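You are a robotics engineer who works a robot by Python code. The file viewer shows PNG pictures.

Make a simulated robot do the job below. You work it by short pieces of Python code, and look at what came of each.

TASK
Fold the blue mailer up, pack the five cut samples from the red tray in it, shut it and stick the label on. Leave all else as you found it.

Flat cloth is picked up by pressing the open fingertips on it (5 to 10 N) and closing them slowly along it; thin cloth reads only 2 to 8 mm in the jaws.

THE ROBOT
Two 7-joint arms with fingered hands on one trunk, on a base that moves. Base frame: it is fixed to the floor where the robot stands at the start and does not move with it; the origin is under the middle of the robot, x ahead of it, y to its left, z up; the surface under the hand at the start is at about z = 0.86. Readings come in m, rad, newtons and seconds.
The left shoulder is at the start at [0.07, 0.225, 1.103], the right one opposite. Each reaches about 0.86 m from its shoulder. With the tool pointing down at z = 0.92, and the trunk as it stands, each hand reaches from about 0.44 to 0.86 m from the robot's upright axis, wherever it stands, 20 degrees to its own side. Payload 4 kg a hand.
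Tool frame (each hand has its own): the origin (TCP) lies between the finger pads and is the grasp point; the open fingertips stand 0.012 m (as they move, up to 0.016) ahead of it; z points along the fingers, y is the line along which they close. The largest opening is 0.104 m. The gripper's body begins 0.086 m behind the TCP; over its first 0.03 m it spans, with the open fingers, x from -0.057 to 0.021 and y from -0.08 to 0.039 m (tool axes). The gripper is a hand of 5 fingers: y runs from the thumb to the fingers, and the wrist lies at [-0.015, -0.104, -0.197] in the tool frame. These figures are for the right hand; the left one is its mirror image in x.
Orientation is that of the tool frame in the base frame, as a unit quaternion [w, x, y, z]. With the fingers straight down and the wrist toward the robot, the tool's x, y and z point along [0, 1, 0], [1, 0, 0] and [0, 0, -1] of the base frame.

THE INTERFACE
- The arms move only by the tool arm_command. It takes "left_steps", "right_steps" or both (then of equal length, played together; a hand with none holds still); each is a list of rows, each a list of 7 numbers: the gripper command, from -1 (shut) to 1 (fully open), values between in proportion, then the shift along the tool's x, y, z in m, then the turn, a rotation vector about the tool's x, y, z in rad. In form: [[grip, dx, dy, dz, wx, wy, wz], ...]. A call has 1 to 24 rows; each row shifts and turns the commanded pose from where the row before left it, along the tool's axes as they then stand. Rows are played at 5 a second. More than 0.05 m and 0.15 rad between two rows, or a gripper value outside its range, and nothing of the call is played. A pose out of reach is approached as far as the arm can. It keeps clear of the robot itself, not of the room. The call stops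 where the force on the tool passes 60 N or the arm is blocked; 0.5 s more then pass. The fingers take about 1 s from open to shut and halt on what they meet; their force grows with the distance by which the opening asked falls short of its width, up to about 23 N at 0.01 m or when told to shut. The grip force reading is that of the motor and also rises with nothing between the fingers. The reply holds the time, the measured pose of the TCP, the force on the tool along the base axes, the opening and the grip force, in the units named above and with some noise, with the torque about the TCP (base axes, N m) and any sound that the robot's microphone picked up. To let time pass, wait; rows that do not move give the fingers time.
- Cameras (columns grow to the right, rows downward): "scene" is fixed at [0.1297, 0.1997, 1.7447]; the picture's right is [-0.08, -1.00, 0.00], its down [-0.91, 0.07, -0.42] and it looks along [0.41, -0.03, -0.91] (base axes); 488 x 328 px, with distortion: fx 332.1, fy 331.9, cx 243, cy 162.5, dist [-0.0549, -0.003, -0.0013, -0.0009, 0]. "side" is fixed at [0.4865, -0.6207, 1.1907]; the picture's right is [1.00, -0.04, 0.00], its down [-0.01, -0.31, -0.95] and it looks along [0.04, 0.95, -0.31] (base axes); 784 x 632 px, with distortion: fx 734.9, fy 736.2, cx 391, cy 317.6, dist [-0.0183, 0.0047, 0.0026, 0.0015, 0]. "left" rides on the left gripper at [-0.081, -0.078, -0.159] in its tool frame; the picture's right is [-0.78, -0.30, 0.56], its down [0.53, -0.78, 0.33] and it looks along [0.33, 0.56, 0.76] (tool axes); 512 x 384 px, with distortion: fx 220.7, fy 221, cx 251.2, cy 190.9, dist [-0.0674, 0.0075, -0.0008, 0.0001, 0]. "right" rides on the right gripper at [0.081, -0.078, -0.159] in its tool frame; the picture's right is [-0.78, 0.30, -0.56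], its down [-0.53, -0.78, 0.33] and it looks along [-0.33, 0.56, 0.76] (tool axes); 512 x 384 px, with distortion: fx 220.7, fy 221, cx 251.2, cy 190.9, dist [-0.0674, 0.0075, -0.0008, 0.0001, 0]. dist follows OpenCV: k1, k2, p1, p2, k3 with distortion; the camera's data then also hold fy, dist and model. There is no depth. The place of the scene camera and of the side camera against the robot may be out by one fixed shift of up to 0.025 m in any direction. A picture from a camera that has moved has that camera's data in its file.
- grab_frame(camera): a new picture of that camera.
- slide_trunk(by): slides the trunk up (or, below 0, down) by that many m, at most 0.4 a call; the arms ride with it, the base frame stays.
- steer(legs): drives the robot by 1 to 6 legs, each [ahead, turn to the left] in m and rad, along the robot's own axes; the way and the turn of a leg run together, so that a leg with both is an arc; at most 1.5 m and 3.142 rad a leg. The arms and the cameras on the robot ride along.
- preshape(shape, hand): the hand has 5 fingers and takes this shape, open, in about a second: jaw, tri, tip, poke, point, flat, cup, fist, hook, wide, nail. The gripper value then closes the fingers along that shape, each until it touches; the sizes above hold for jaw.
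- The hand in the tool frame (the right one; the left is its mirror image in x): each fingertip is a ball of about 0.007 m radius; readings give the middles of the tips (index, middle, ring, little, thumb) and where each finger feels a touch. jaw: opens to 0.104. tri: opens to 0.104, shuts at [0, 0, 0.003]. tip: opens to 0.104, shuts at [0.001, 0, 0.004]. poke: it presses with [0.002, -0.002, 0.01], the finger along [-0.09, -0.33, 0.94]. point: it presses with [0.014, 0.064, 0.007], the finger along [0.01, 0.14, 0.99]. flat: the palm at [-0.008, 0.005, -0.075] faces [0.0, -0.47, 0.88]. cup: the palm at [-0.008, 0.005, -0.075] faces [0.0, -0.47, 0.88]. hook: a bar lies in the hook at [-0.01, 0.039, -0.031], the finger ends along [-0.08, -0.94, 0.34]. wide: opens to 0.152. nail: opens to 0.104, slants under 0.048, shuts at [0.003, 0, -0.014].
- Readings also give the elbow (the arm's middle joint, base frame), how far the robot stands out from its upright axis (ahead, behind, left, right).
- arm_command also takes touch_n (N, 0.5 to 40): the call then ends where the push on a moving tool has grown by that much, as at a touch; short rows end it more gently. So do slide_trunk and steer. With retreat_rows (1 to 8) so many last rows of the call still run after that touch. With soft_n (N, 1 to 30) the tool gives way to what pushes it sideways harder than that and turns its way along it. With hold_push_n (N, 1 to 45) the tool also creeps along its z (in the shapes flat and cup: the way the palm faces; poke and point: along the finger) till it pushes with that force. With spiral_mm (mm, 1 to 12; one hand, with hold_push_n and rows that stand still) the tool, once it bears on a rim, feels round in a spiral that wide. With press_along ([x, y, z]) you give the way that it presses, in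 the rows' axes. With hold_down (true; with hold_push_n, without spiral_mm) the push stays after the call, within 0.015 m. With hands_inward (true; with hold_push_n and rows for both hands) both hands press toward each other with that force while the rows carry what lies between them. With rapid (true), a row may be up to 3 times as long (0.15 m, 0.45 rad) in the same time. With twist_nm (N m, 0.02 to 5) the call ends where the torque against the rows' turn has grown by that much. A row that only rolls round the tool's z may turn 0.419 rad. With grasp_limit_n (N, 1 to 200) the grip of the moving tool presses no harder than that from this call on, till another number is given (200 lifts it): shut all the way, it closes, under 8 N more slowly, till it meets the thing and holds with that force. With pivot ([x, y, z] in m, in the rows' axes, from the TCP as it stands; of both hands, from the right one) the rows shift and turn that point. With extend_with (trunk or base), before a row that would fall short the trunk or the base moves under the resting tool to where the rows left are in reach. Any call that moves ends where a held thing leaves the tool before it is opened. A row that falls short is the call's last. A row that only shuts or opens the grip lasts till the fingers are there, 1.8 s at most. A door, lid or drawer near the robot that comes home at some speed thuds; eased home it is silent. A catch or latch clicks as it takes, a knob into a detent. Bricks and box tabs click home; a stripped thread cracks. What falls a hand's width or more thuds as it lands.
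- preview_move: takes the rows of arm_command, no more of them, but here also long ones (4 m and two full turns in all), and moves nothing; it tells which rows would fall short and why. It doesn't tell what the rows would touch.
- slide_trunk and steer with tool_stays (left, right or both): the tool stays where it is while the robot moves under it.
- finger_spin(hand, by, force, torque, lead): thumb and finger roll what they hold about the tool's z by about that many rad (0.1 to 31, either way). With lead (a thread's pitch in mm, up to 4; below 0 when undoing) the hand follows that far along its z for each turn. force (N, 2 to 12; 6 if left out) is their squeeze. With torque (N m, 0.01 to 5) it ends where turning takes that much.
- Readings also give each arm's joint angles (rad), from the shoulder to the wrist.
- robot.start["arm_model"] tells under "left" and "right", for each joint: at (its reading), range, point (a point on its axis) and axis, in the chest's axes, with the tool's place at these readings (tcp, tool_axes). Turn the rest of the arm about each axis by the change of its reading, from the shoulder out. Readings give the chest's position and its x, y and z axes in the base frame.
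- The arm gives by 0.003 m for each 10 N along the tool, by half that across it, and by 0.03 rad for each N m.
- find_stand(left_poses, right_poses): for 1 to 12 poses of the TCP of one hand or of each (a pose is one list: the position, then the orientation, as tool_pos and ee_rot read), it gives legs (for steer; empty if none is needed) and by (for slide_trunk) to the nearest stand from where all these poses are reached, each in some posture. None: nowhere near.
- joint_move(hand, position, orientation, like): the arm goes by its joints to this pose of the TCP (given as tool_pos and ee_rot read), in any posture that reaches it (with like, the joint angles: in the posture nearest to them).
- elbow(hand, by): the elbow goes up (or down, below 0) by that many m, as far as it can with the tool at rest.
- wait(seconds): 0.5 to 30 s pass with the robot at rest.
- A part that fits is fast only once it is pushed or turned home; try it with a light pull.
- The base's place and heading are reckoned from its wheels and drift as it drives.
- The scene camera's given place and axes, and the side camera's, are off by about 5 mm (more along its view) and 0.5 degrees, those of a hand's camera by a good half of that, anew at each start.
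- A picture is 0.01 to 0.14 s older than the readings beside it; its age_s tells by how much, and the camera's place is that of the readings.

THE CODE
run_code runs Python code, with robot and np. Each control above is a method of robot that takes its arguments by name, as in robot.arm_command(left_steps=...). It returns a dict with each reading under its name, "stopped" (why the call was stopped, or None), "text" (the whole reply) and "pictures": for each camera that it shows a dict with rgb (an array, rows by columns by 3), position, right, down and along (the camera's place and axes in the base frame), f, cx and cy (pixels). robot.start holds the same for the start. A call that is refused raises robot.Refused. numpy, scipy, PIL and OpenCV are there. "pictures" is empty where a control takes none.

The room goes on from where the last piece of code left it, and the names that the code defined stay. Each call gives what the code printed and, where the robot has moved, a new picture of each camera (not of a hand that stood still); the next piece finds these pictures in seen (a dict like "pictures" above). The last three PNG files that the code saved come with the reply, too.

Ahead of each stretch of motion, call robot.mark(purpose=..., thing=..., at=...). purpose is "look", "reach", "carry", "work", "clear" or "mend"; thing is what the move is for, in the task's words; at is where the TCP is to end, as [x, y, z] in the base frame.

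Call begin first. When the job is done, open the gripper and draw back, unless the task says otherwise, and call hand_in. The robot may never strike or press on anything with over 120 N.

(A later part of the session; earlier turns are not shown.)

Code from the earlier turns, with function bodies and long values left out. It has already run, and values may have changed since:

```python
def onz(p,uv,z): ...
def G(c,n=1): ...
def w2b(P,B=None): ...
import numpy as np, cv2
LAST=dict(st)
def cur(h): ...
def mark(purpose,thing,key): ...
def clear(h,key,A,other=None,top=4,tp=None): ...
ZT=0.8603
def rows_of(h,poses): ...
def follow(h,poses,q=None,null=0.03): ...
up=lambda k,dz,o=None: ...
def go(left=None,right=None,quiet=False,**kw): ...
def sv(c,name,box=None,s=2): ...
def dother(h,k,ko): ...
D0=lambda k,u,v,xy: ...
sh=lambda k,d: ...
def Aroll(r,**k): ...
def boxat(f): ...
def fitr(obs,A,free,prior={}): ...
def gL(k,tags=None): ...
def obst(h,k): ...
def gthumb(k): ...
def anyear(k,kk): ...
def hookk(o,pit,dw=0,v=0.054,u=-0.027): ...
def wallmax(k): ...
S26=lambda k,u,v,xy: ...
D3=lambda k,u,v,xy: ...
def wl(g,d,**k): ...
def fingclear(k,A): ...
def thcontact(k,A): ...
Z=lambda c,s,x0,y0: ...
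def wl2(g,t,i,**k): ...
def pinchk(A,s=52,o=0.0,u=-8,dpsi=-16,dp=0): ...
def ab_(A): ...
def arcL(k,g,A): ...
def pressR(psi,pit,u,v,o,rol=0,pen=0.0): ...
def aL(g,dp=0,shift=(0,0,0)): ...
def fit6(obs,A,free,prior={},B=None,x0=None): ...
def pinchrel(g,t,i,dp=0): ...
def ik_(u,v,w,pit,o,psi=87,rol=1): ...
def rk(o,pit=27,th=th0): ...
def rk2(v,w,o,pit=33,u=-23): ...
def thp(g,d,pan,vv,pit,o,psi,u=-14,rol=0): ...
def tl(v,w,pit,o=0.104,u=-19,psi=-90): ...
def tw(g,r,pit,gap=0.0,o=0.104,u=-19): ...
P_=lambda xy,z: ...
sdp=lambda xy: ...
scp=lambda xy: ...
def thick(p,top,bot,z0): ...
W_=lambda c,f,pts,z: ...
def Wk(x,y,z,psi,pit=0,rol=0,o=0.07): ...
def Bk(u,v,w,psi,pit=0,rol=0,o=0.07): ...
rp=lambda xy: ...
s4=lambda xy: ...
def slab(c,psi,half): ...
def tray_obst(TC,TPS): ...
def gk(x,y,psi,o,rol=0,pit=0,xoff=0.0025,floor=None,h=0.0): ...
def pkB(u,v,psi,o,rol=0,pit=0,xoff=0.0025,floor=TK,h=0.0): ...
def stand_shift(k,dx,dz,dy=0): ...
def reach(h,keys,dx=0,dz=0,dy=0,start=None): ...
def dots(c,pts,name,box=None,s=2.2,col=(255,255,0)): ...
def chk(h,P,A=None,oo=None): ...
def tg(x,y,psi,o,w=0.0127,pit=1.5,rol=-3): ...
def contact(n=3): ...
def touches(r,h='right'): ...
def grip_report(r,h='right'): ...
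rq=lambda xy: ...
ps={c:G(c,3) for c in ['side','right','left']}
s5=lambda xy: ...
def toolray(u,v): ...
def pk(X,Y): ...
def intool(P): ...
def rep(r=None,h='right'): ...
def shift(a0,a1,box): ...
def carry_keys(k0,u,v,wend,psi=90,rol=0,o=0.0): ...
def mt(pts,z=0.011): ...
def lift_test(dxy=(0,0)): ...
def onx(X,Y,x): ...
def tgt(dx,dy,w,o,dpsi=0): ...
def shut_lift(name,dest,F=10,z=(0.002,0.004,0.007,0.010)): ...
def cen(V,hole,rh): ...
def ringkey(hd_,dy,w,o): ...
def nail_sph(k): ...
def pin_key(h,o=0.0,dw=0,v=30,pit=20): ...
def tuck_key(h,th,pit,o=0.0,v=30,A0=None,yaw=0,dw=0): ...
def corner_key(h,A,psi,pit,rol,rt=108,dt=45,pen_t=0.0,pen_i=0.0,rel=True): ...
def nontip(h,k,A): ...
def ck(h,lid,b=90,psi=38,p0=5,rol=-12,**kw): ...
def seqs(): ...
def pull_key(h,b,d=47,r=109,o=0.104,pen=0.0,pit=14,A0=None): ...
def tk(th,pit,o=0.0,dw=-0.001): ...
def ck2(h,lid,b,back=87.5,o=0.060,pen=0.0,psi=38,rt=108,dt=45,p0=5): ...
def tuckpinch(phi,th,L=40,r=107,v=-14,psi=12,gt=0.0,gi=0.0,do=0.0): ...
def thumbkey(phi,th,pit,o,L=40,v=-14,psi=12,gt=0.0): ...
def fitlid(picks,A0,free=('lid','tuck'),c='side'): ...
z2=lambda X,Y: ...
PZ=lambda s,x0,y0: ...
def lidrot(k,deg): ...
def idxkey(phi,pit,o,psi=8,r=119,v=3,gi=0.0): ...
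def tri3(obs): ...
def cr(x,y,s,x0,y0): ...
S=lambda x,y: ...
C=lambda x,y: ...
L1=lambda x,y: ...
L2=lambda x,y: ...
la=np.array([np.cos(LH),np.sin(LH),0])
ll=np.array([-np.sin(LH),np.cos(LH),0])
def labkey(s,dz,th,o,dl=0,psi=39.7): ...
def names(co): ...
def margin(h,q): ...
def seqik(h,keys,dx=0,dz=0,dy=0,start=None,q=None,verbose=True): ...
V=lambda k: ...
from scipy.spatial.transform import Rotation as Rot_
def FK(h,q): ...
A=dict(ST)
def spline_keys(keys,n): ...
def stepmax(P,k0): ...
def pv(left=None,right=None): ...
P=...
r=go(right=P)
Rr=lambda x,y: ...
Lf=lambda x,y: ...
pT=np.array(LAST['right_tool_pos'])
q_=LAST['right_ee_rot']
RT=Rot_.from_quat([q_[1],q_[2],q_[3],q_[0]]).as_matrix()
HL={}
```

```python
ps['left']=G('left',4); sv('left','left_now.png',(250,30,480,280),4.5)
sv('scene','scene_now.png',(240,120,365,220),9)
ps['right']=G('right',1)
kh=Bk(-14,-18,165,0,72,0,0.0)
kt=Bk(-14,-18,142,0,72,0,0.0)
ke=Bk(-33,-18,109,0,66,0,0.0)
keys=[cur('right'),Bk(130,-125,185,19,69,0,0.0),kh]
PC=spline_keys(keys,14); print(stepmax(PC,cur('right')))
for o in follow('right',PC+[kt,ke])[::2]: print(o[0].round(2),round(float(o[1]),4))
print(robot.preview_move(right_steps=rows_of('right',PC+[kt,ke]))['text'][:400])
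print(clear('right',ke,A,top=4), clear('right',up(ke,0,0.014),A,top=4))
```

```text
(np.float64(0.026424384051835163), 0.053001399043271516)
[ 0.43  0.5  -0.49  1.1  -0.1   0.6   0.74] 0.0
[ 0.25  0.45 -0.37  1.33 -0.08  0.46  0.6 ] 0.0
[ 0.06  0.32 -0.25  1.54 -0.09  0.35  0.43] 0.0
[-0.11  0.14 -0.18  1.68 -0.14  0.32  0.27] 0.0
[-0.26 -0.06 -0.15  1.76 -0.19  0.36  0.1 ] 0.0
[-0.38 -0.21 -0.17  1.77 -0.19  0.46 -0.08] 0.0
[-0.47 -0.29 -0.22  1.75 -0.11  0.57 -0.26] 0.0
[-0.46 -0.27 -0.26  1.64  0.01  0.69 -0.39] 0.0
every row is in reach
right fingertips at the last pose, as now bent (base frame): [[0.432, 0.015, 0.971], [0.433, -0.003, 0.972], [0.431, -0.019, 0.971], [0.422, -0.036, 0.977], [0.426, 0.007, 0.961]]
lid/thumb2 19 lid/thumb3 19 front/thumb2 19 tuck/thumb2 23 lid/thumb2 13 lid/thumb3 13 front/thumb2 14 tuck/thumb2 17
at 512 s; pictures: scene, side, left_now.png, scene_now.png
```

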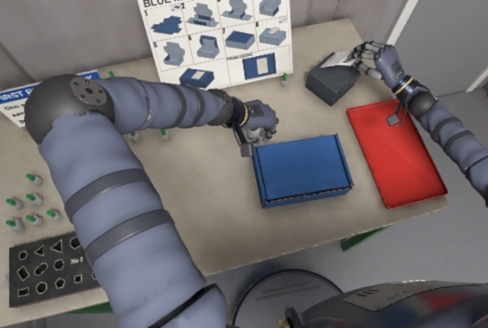

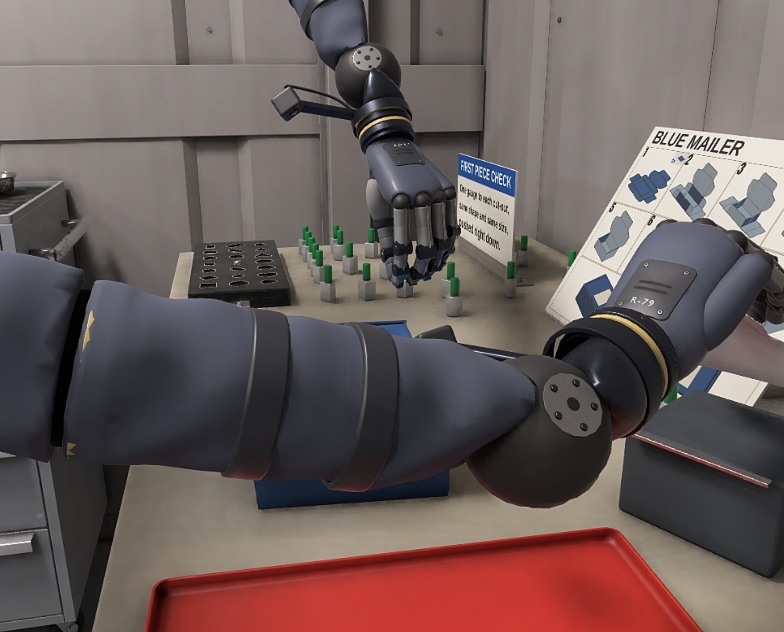

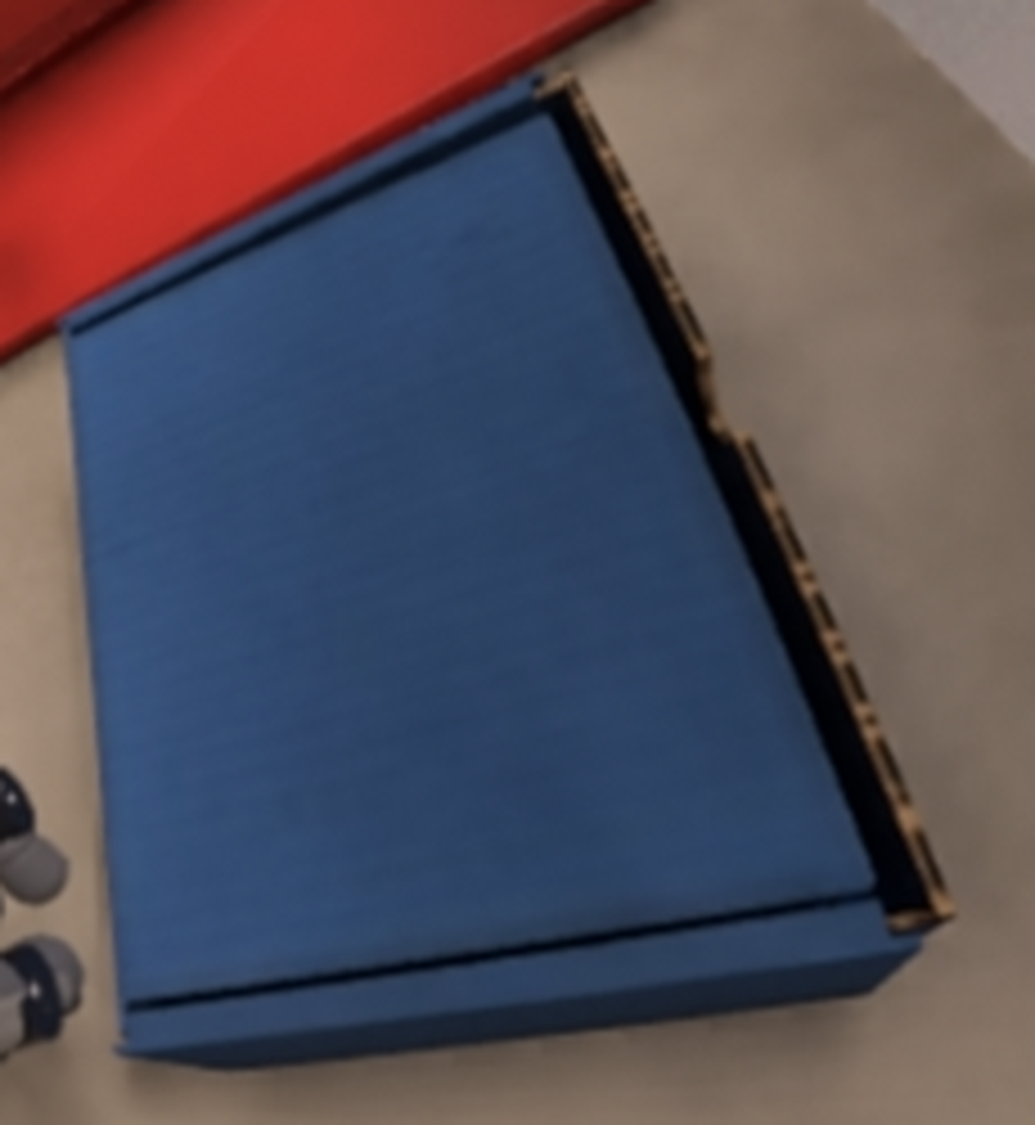

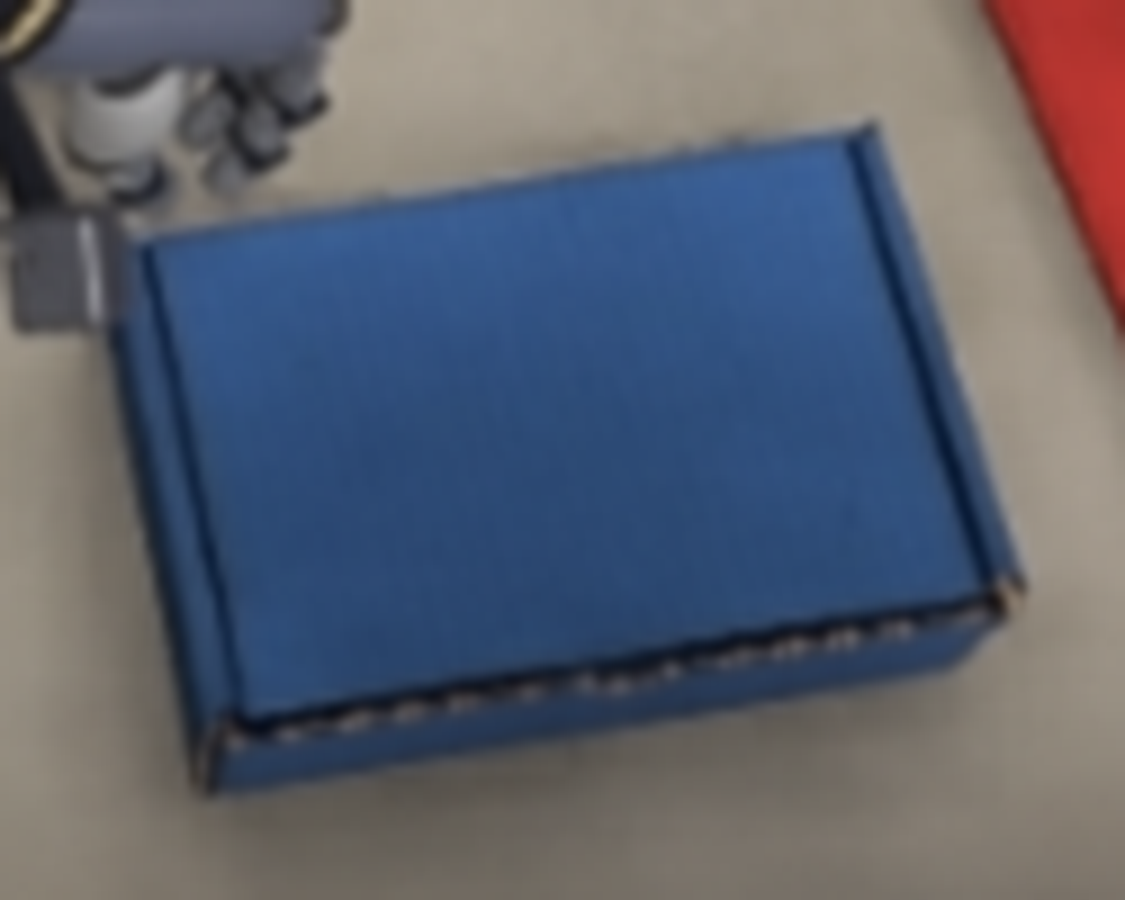

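```python
Lf=lambda x,y:(ps['left'],cr(x,y,4.5,250,30)); Cc=lambda x,y:(ps['scene'],cr(x,y,9,240,120))
LIDC={}
for n,o in dict(BL=[Lf(122,1000),Cc(153,243)],BR=[Lf(68,338),Cc(845,138)],FL=[Lf(877,887),Cc(245,716)],FR=[Lf(550,113),Cc(982,592)]).items():
    X,e=tri3(o); zz=ZT+(0.076 if n[0]=='B' else 0.0715)
    LIDC[n]=w2b(X); print(n,(w2b(X)*1000).round(1),e,'left only',(w2b(onz(o[0][0],o[0][1],zz).ravel())*1000).round(1),'scene only',(w2b(onz(o[1][0],o[1][1],zz).ravel())*1000).round(1))
o=follow('right',PC+[kt,ke]); print(FK('right',o[-1][0])[2].round(3)); print(LAST['chest position'])
```

```text
BL [ 72.4 105.7  75.6] [np.float64(0.2), np.float64(0.2)] left only [ 72.4 105.8  76. ] scene only [ 72.  105.7  76. ]
BR [  70.9 -109.8   75.9] [np.float64(0.5), np.float64(0.5)] left only [  71.4 -109.9   76. ] scene only [  70.3 -109.7   76. ]
FL [-77.  107.7  72.7] [np.float64(0.4), np.float64(0.4)] left only [-77.2 107.1  71.5] scene only [-76.7 107.9  71.5]
FR [ -78.3 -108.3   71.3] [np.float64(0.5), np.float64(0.5)] left only [ -78.6 -107.7   71.5] scene only [ -77.9 -108.6   71.5]
[[ 0.084 -0.141  1.369]
 [ 0.092 -0.211  1.369]
 [ 0.043 -0.19   1.285]
 [-0.054 -0.136  1.082]
 [ 0.023 -0.098  1.029]
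 [ 0.207 -0.027  0.954]
 [ 0.261 -0.022  0.967]]
[-0.0009, 0.0062, 1.3687]
at 512 s; pictures: none, as the robot has not moved
```

```python
kh=Bk(-17.5,-19,158,-0.5,72,0,0.0)
keys=[cur('right'),Bk(130,-122,184,18,69,0,0.0),Bk(20,-42,174,3,71.5,0,0.0),kh]
PC=spline_keys(keys,15); print(stepmax(PC,cur('right')),pv(right=PC))
mark('carry','label',kh)
r=go(right=PC)
rep(r,'right')
ps['left']=G('left',4); sv('left','left_now.png',(250,30,480,280),4.5)
ps['side']=G('side',4); sv('side','side_now.png',(200,200,480,440),4.2)
ps['scene']=G('scene',8); sv('scene','scene_now.png',(240,120,365,220),9)
ps['right']=G('right',3)
```

```text
(np.float64(0.02547451483117594), 0.05490434951356157) every row is in reach
t 516.5 stopped: None
right tcp [-16.9 -19.6 156.1] err [ 0.6 -0.6 -1.9] rot err 0.013 F [-1.4 -0.5 -0.1] open 0.0 ff 7.8 
    thumb [-16.7 -18.1 146.8] index [-12.2 -12.7 157.6] q [-0.09  0.3  -0.98  1.72  1.22  1.1  -1.22] elbow [ 0.08 -0.29  1.05]
   | right_touch: [[0.0062, -0.0022, 0.0033], [-0.0102, -0.0013, 0.0029], -, -, [0.0002, -0.002, 0.0028]]
   | right joints allow a turn about the tool's z of: [1.396, -1.047]
   | stops so far: 1, the hardest at 60 N
TCP [-16.9 -19.6 156.1] open 0.0 ff 7.8 F [-1.4, -0.6, -0.1] mean None None
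  i tip [6.9 2.9 3.9] w157.6 touch [ 6.2 -2.2  3.3] w152.9 ang 63 r5.2
  m tip [-10.6   3.9   3.8] w158.6 touch [-10.2  -1.3   2.9] w154.0 ang 61 r5.3
  t tip [ 1.5 -8.8  3.1] w146.8 touch [ 0.2 -2.   2.8] w153.3 ang -71 r6.9
at 516 s; pictures: scene, right, side, left_now.png, side_now.png, scene_now.png
```

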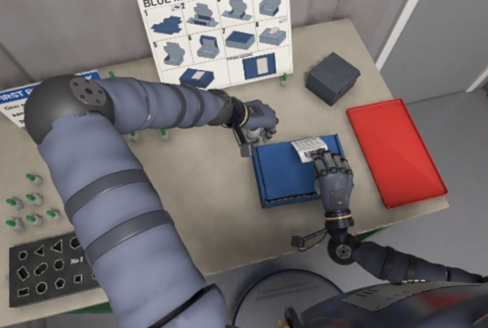

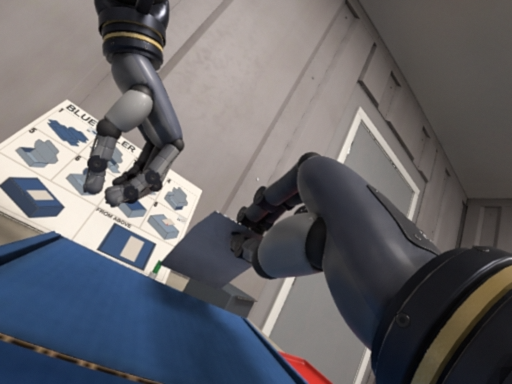

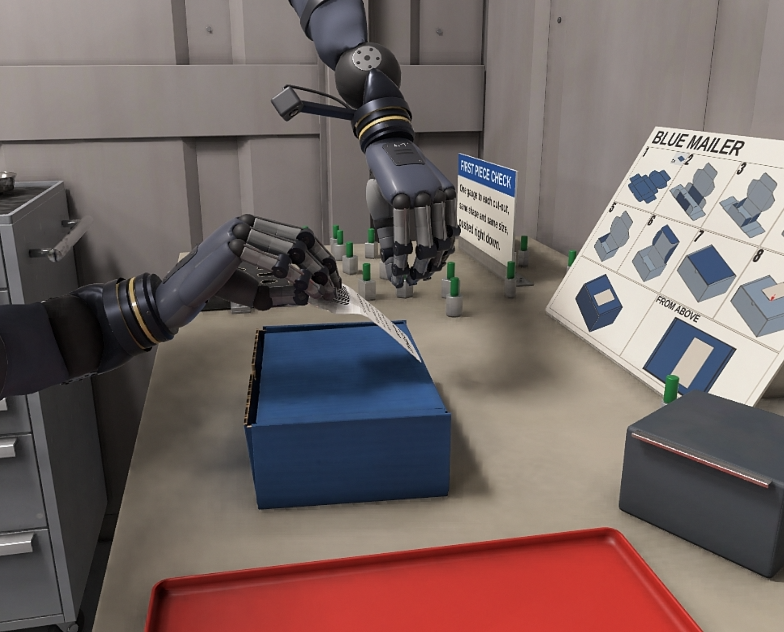

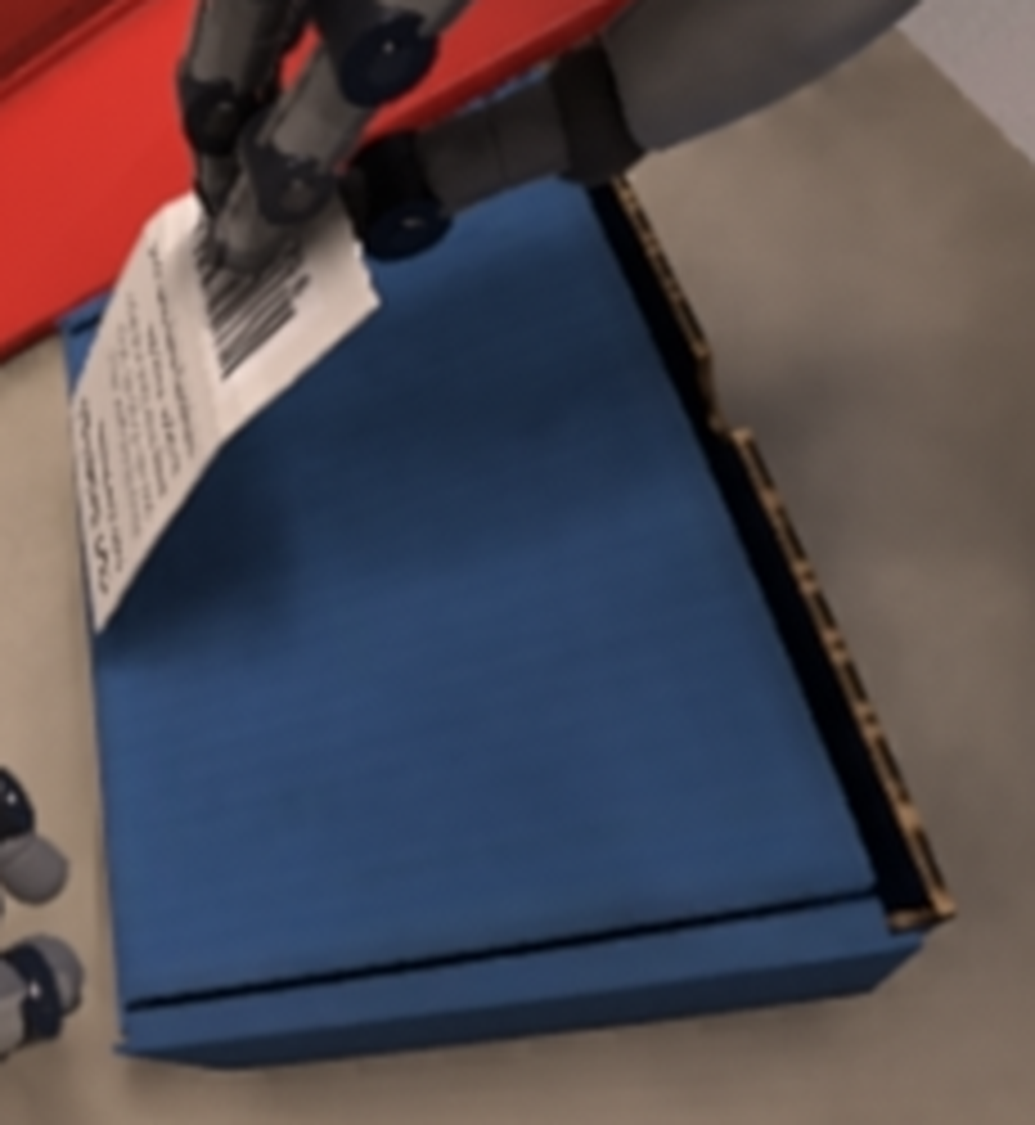

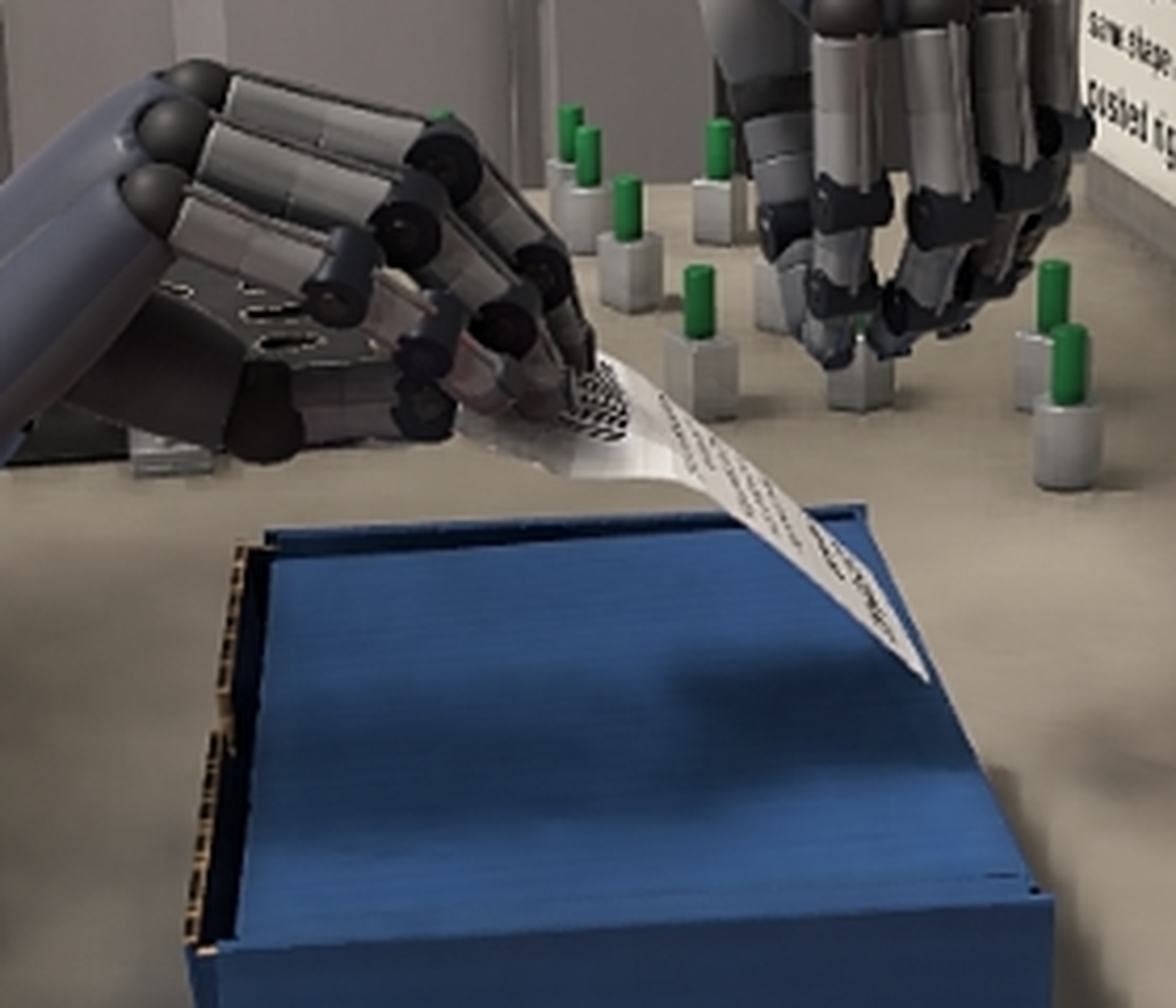

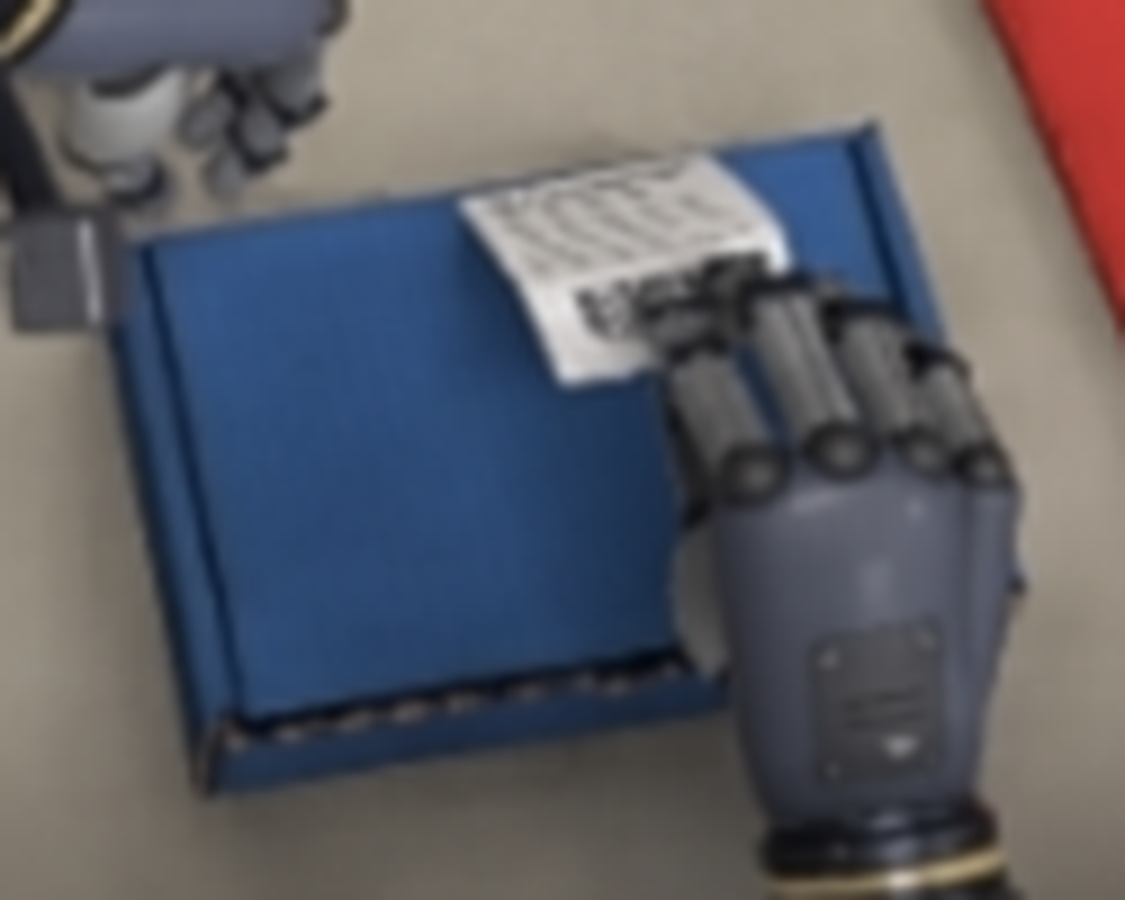

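```python
Sd=lambda x,y:(ps['side'],cr(x,y,4.2,200,200))
for n,o in dict(FL=[Lf(100,634),Cc(460,202)],FR=[Lf(70,405),Cc(710,153),Sd(928,684)],NL=[Lf(382,302),Cc(562,385)],lidBL=[Lf(122,1000),Cc(153,243),Sd(855,520)],lidFL=[Lf(877,887),Cc(245,716),Sd(272,562)],lidBR=[Lf(68,338),Cc(845,138),Sd(1022,877)]).items():
    X,e=tri3(o); print(n,(w2b(X)*1000).round(1),e)
sv('right','right_now.png',(110,160,290,320),6)
ps['side']=G('side',8); sv('side','side_now.png',(300,265,440,375),8)
```

```text
FL [61.8 15.7 91.8] [np.float64(0.1), np.float64(0.1)]
FR [ 62.5 -60.2  96. ] [np.float64(0.3), np.float64(0.2), np.float64(0.3)]
NL [-30.   19.2 162.3] [np.float64(0.1), np.float64(0.1)]
lidBL [ 72.4 105.8  75.7] [np.float64(0.3), np.float64(0.3), np.float64(0.1)]
lidFL [-76.8 107.5  71. ] [np.float64(0.5), np.float64(0.4), np.float64(0.2)]
lidBR [  71.6 -110.3   75.2] [np.float64(0.3), np.float64(0.8), np.float64(0.5)]
at 516 s; pictures: right_now.png, side_now.png
```

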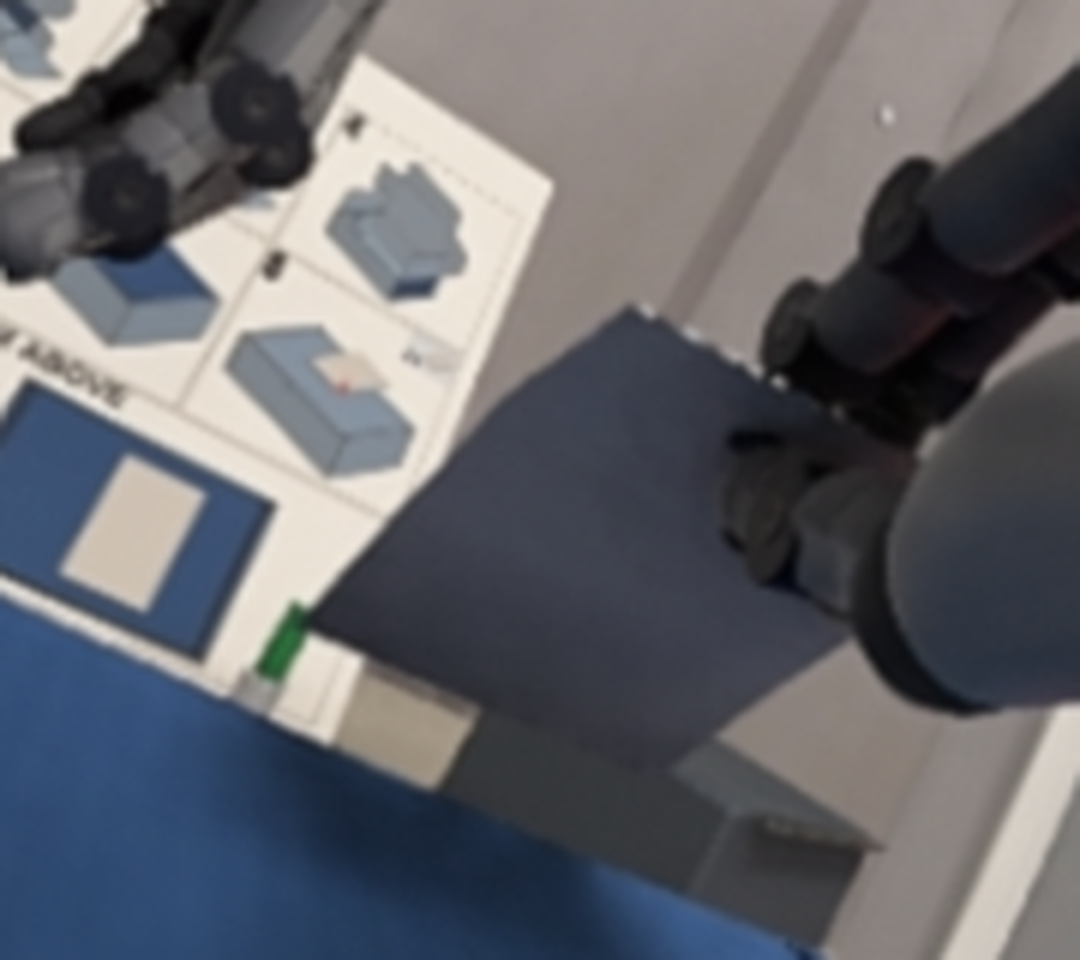

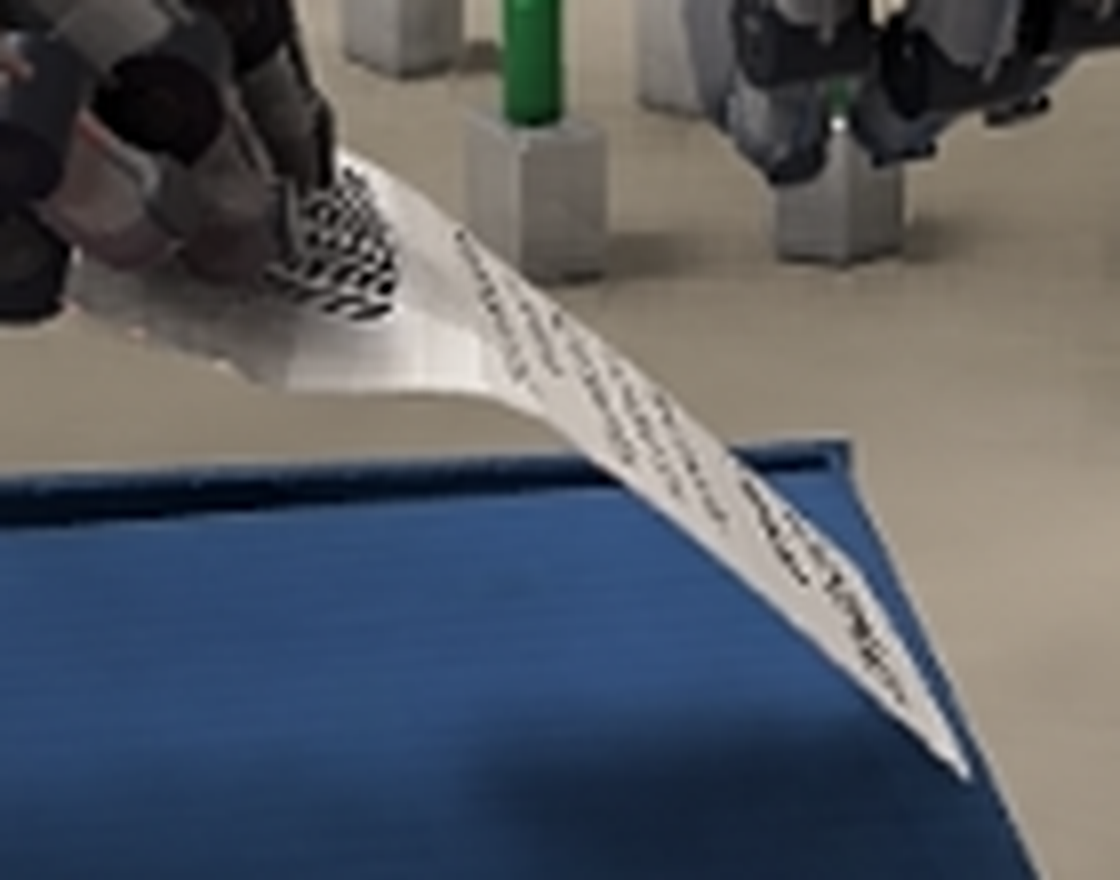

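```python
def Rlab(th):
    return Rot_.from_euler('z',-0.9,degrees=True).as_matrix()@Rot_.from_euler('x',3.2,degrees=True).as_matrix()@Bk(0,0,0,-0.5,th,0,0)[1]
def RK(u,v,w,th,o=0.0): return (np.array([u-0.5,v+0.5,w+1.9])/1000,Rlab(th),o)
PR=[RK(-21.5,-20.5,149,72),RK(-23.5,-21,142,72),RK(-24,-21,137,72),RK(-27.5,-21,132,71.5),RK(-31.8,-20.9,125,70.5),RK(-35.3,-20.8,118,69),RK(-37.8,-20.8,111,67.5),RK(-39.3,-20.7,105.5,66.5),RK(-40,-20.7,102,66)]
kpin=Bk(38,-21,103,-72,0,0,0.006)
PL=spline_keys([cur('left'),Bk(60,45,128,-72,0,0,0.006),kpin],9)
for kr,kl in zip(PR,PL): print((kr[0]*1000).round(0),clear('right',kr,A,top=2),'|',(kl[0]*1000).round(0),clear('left',kl,A,top=1),dother('right',kr,kl))
print(pv(left=PL,right=PR))
W=[Bk(38,-21,86,-72,0,0,0.006),Bk(-10,-21,86,-72,0,0,0.006),Bk(-52,-21,84,-72,0,0,0.006),Bk(-52,-21,84,-72,0,0,0.04),Bk(40,-21,86,-72,0,0,0.04)]
print(pv(left=PL+W))
for o in follow('left',PL+W)[-6:]: print(o[0].round(2),round(float(o[1]),4))
```

```text
[-22. -20. 151.] front/thumb1 56 lid/thumb2 58 | [ 62.  89. 134.] lid/middle3 44 (np.float64(0.09077561419847087), 'index3-index1')
[-24. -20. 144.] front/thumb1 49 lid/thumb2 51 | [ 62.  76. 133.] lid/middle3 43 (np.float64(0.08425190693873105), 'index3-index1')
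[-24. -20. 139.] front/thumb1 44 lid/thumb2 46 | [ 62.  61. 131.] lid/middle3 41 (np.float64(0.07595389884649832), 'index3-index1')
[-28. -20. 134.] front/thumb1 39 lid/thumb2 41 | [ 60.  44. 128.] lid/middle3 38 (np.float64(0.07020608372815267), 'index3-index2')
[-32. -20. 127.] front/thumb1 34 lid/thumb2 35 | [ 56.  28. 123.] lid/middle3 34 (np.float64(0.06603003862002578), 'index3-index2')
[-36. -20. 120.] front/thumb2 28 lid/thumb2 28 | [ 52.  13. 118.] lid/middle3 28 (np.float64(0.06230542749476473), 'index3-index2')
[-38. -20. 113.] front/thumb2 22 lid/thumb2 22 | [ 47.  -0. 112.] lid/middle3 23 (np.float64(0.059446224516731164), 'index3-index3')
[-40. -20. 107.] front/thumb2 17 lid/thumb2 17 | [ 42. -12. 107.] lid/middle3 18 (np.float64(0.052798084865117334), 'index3-thumb2')
[-40. -20. 104.] front/thumb2 13 lid/thumb2 14 | [ 38. -21. 103.] lid/middle3 14 (np.float64(0.047103295665096516), 'index3-thumb2')
every row is in reach
every row is in reach
[ 1.72  0.07 -2.52  1.54 -0.29  0.02  2.14] 0.0
[ 1.68  0.07 -2.52  1.5  -0.28  0.01  2.11] 0.0
[ 1.72  0.05 -2.55  1.68 -0.2  -0.14  2.05] 0.0077
[ 1.72  0.06 -2.55  1.82 -0.09 -0.28  1.94] 0.0041
[ 1.7   0.07 -2.53  1.82 -0.03 -0.28  1.87] 0.0
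[ 1.68  0.06 -2.52  1.49 -0.03  0.02  1.86] 0.0
at 516 s; pictures: scene, side
```

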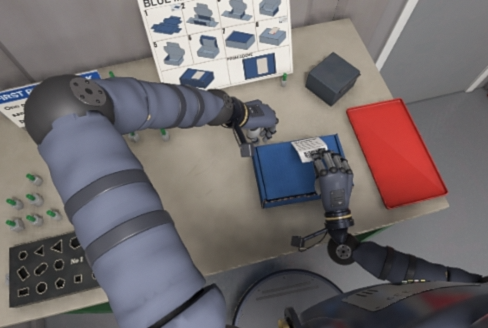

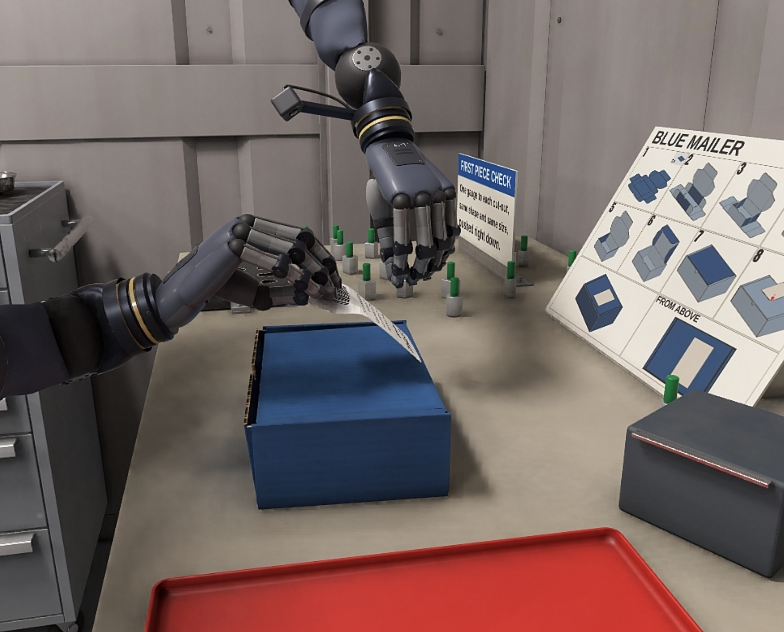

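```python
mark('carry','label',PR[-1])
r=go(left=PL,right=PR)
ps['left']=G('left',4); sv('left','left_now.png',(180,90,400,320),4.5)
ps['side']=G('side',6); sv('side','side_now.png',(240,260,480,440),5)
ps['scene']=G('scene',8); sv('scene','scene_now.png',(240,120,365,220),9)
ps['right']=G('right',3)
```

```text
t 518.8 stopped: None
left tcp [ 39.2 -21.1 102. ] err [ 1.2 -0.1 -1. ] rot err 0.008 F [-0.5  0.8 -0.2] open 0.005 ff 0.1 
    thumb [ 36.4 -10.5  99.1] index [ 37.2 -32.2  98.1] q [ 1.72  0.07 -2.52  1.53 -0.2   0.02  2.05] elbow [0.37 0.28 1.4 ]
right tcp [-40.6 -20.6 103.7] err [-0.1 -0.4 -0.2] rot err 0.010 F [-0.4 -0.6  0.1] open 0.0 ff 8.3 
    thumb [-42.  -19.   95.1] index [-35.8 -15.  105.1] q [-0.13  0.28 -1.    1.62  1.24  1.15 -1.13] elbow [ 0.07 -0.29  1.05]
   | right_touch: [[0.0061, -0.0021, 0.0027], [-0.01, -0.001, 0.0018], -, -, [0.001, -0.0026, 0.0027]]
   | left joints allow a turn about the tool's z of: [1.745, -2.967]
   | right joints allow a turn about the tool's z of: [1.222, -1.571]
   | stops so far: 1, the hardest at 60 N
at 519 s; pictures: scene, right, left, side, left_now.png, side_now.png, scene_now.png
```

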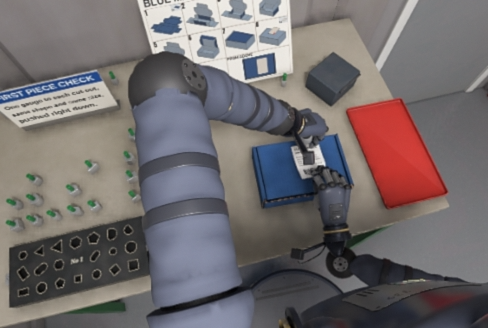

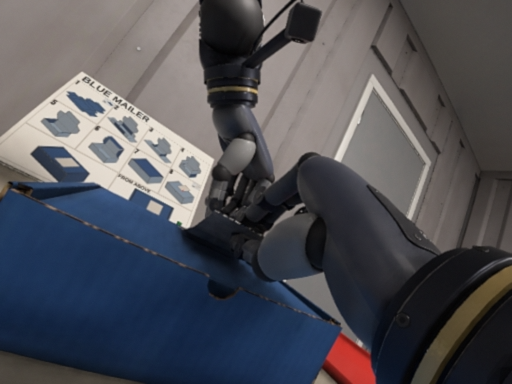

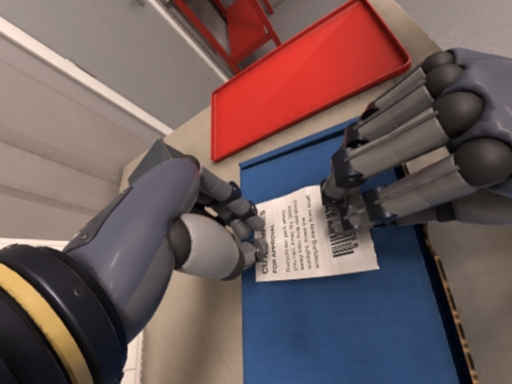

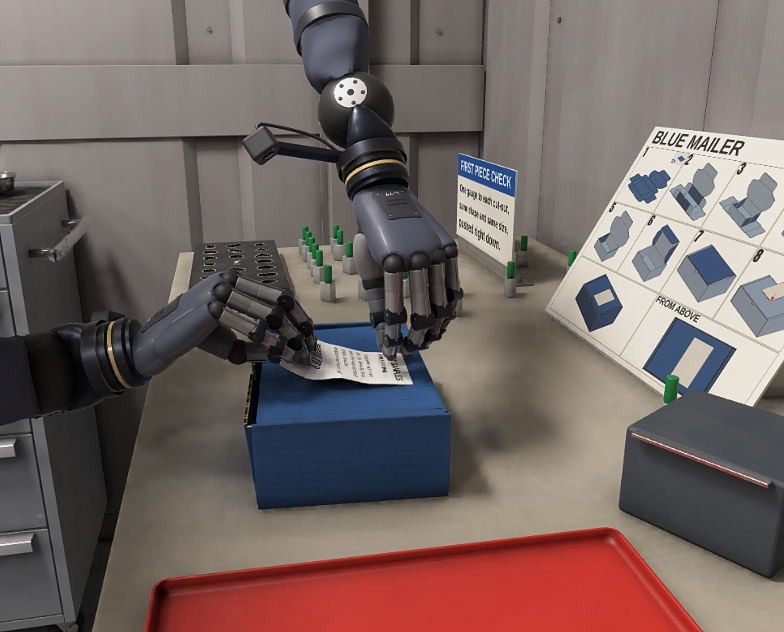

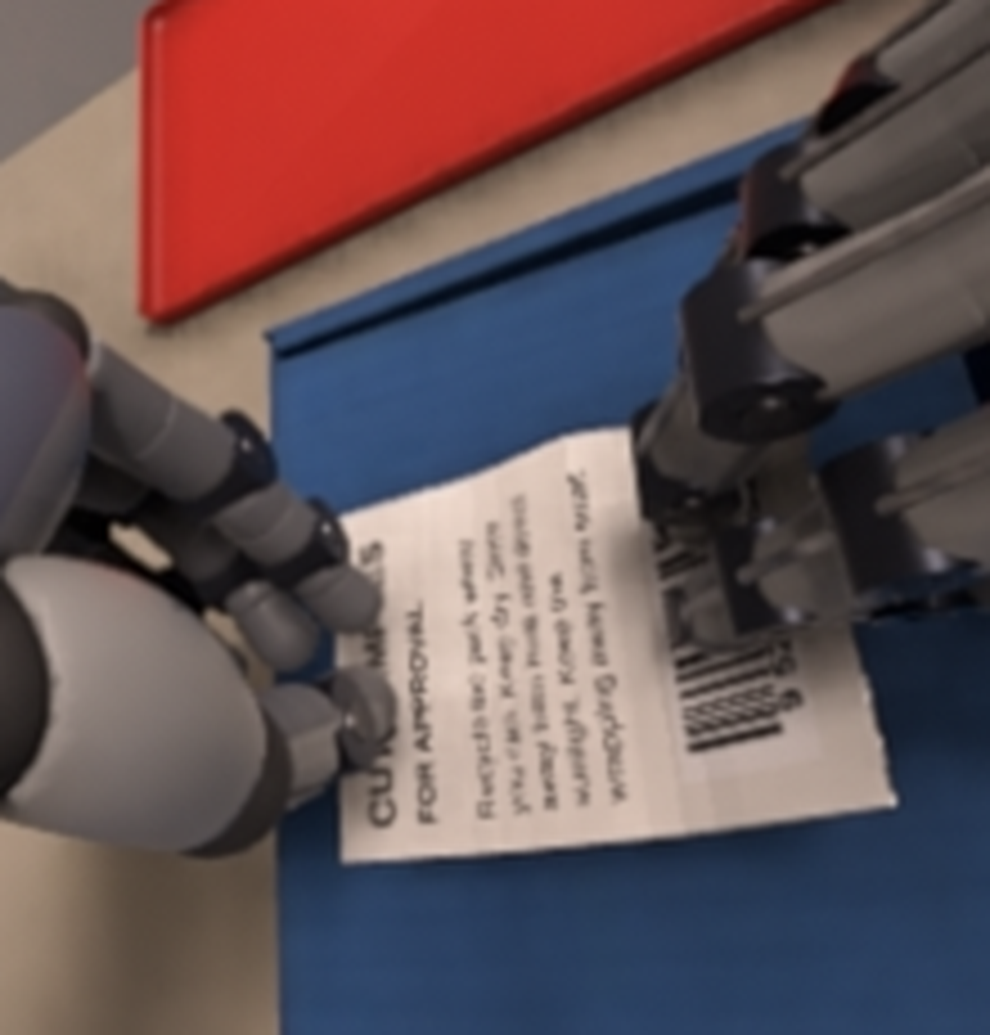

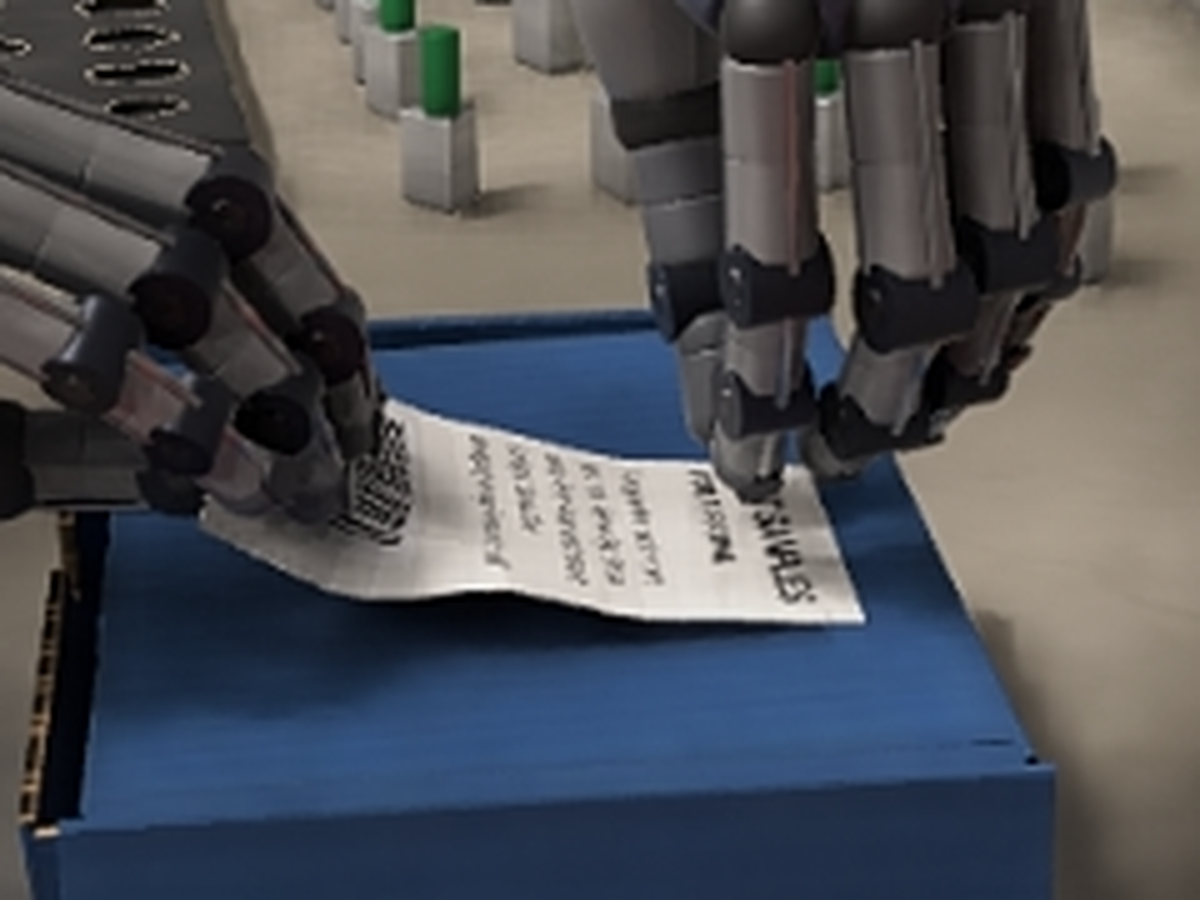

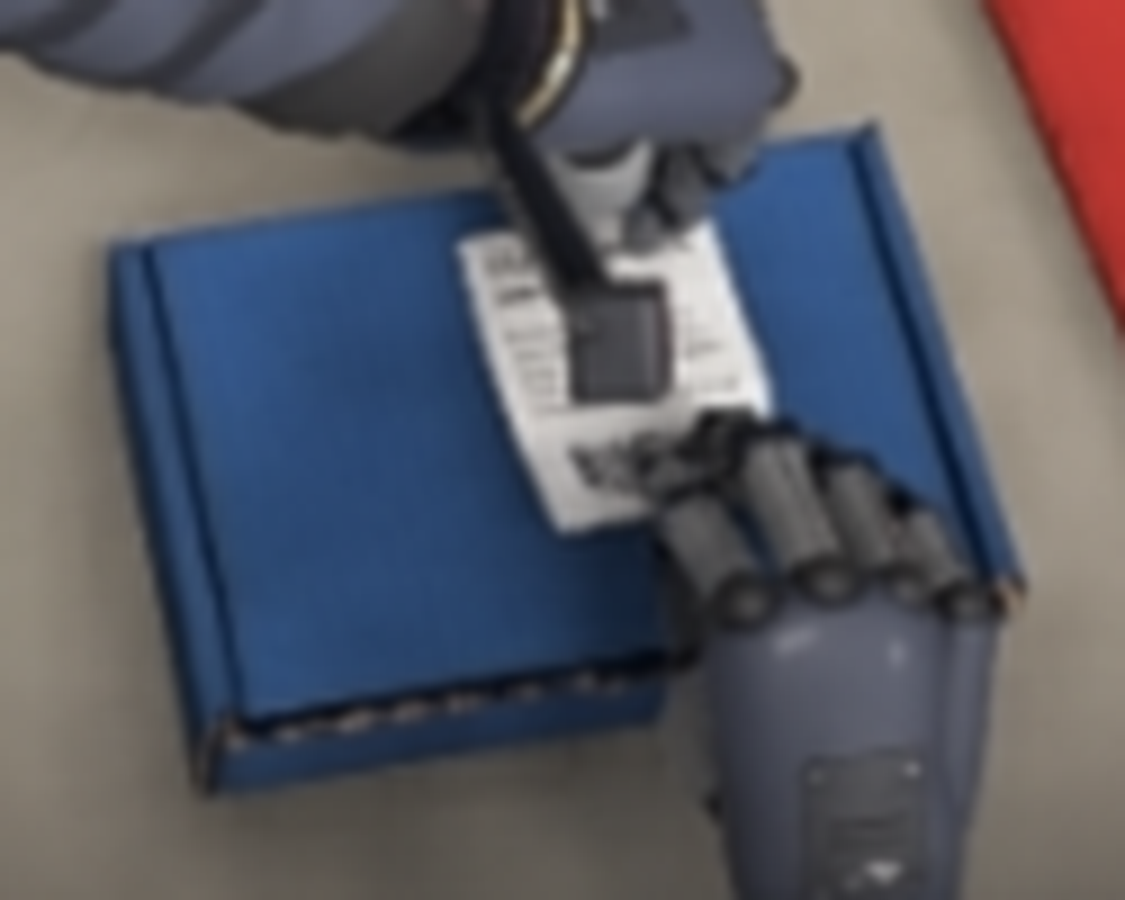

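```python
Lf=lambda x,y:(ps['left'],cr(x,y,4.5,180,90)); Sd=lambda x,y:(ps['side'],cr(x,y,5,240,260))
for n,o in dict(FL=[Lf(340,862),Cc(457,243),Sd(803,465)],FR=[Cc(708,218),Sd(863,622)],NL=[Lf(897,804),Cc(560,535)],kinkR=[Lf(565,435),Sd(505,592)],lidBR=[Lf(275,360),Cc(845,138),Sd(1020,745)]).items():
    X,e=tri3(o); print(n,(w2b(X)*1000).round(1),e)
print(w2b(onz(ps['side'],cr(863,622,5,240,260),ZT+0.0755).ravel())*1000)
```

```text
FL [55.9 16.1 76.7] [np.float64(0.4), np.float64(0.2), np.float64(0.1)]
FR [ 53.2 -61.1  75.9] [np.float64(2.0), np.float64(2.0)]
NL [-50.9  16.2 105.7] [np.float64(0.5), np.float64(0.5)]
kinkR [ -6.7 -59.4  85.2] [np.float64(0.1), np.float64(0.1)]
lidBR [  71.9 -110.1   74.7] [np.float64(0.2), np.float64(0.9), np.float64(0.9)]
[ 55.4615 -58.2276  75.5   ]
at 519 s; pictures: none, as the robot has not moved
```

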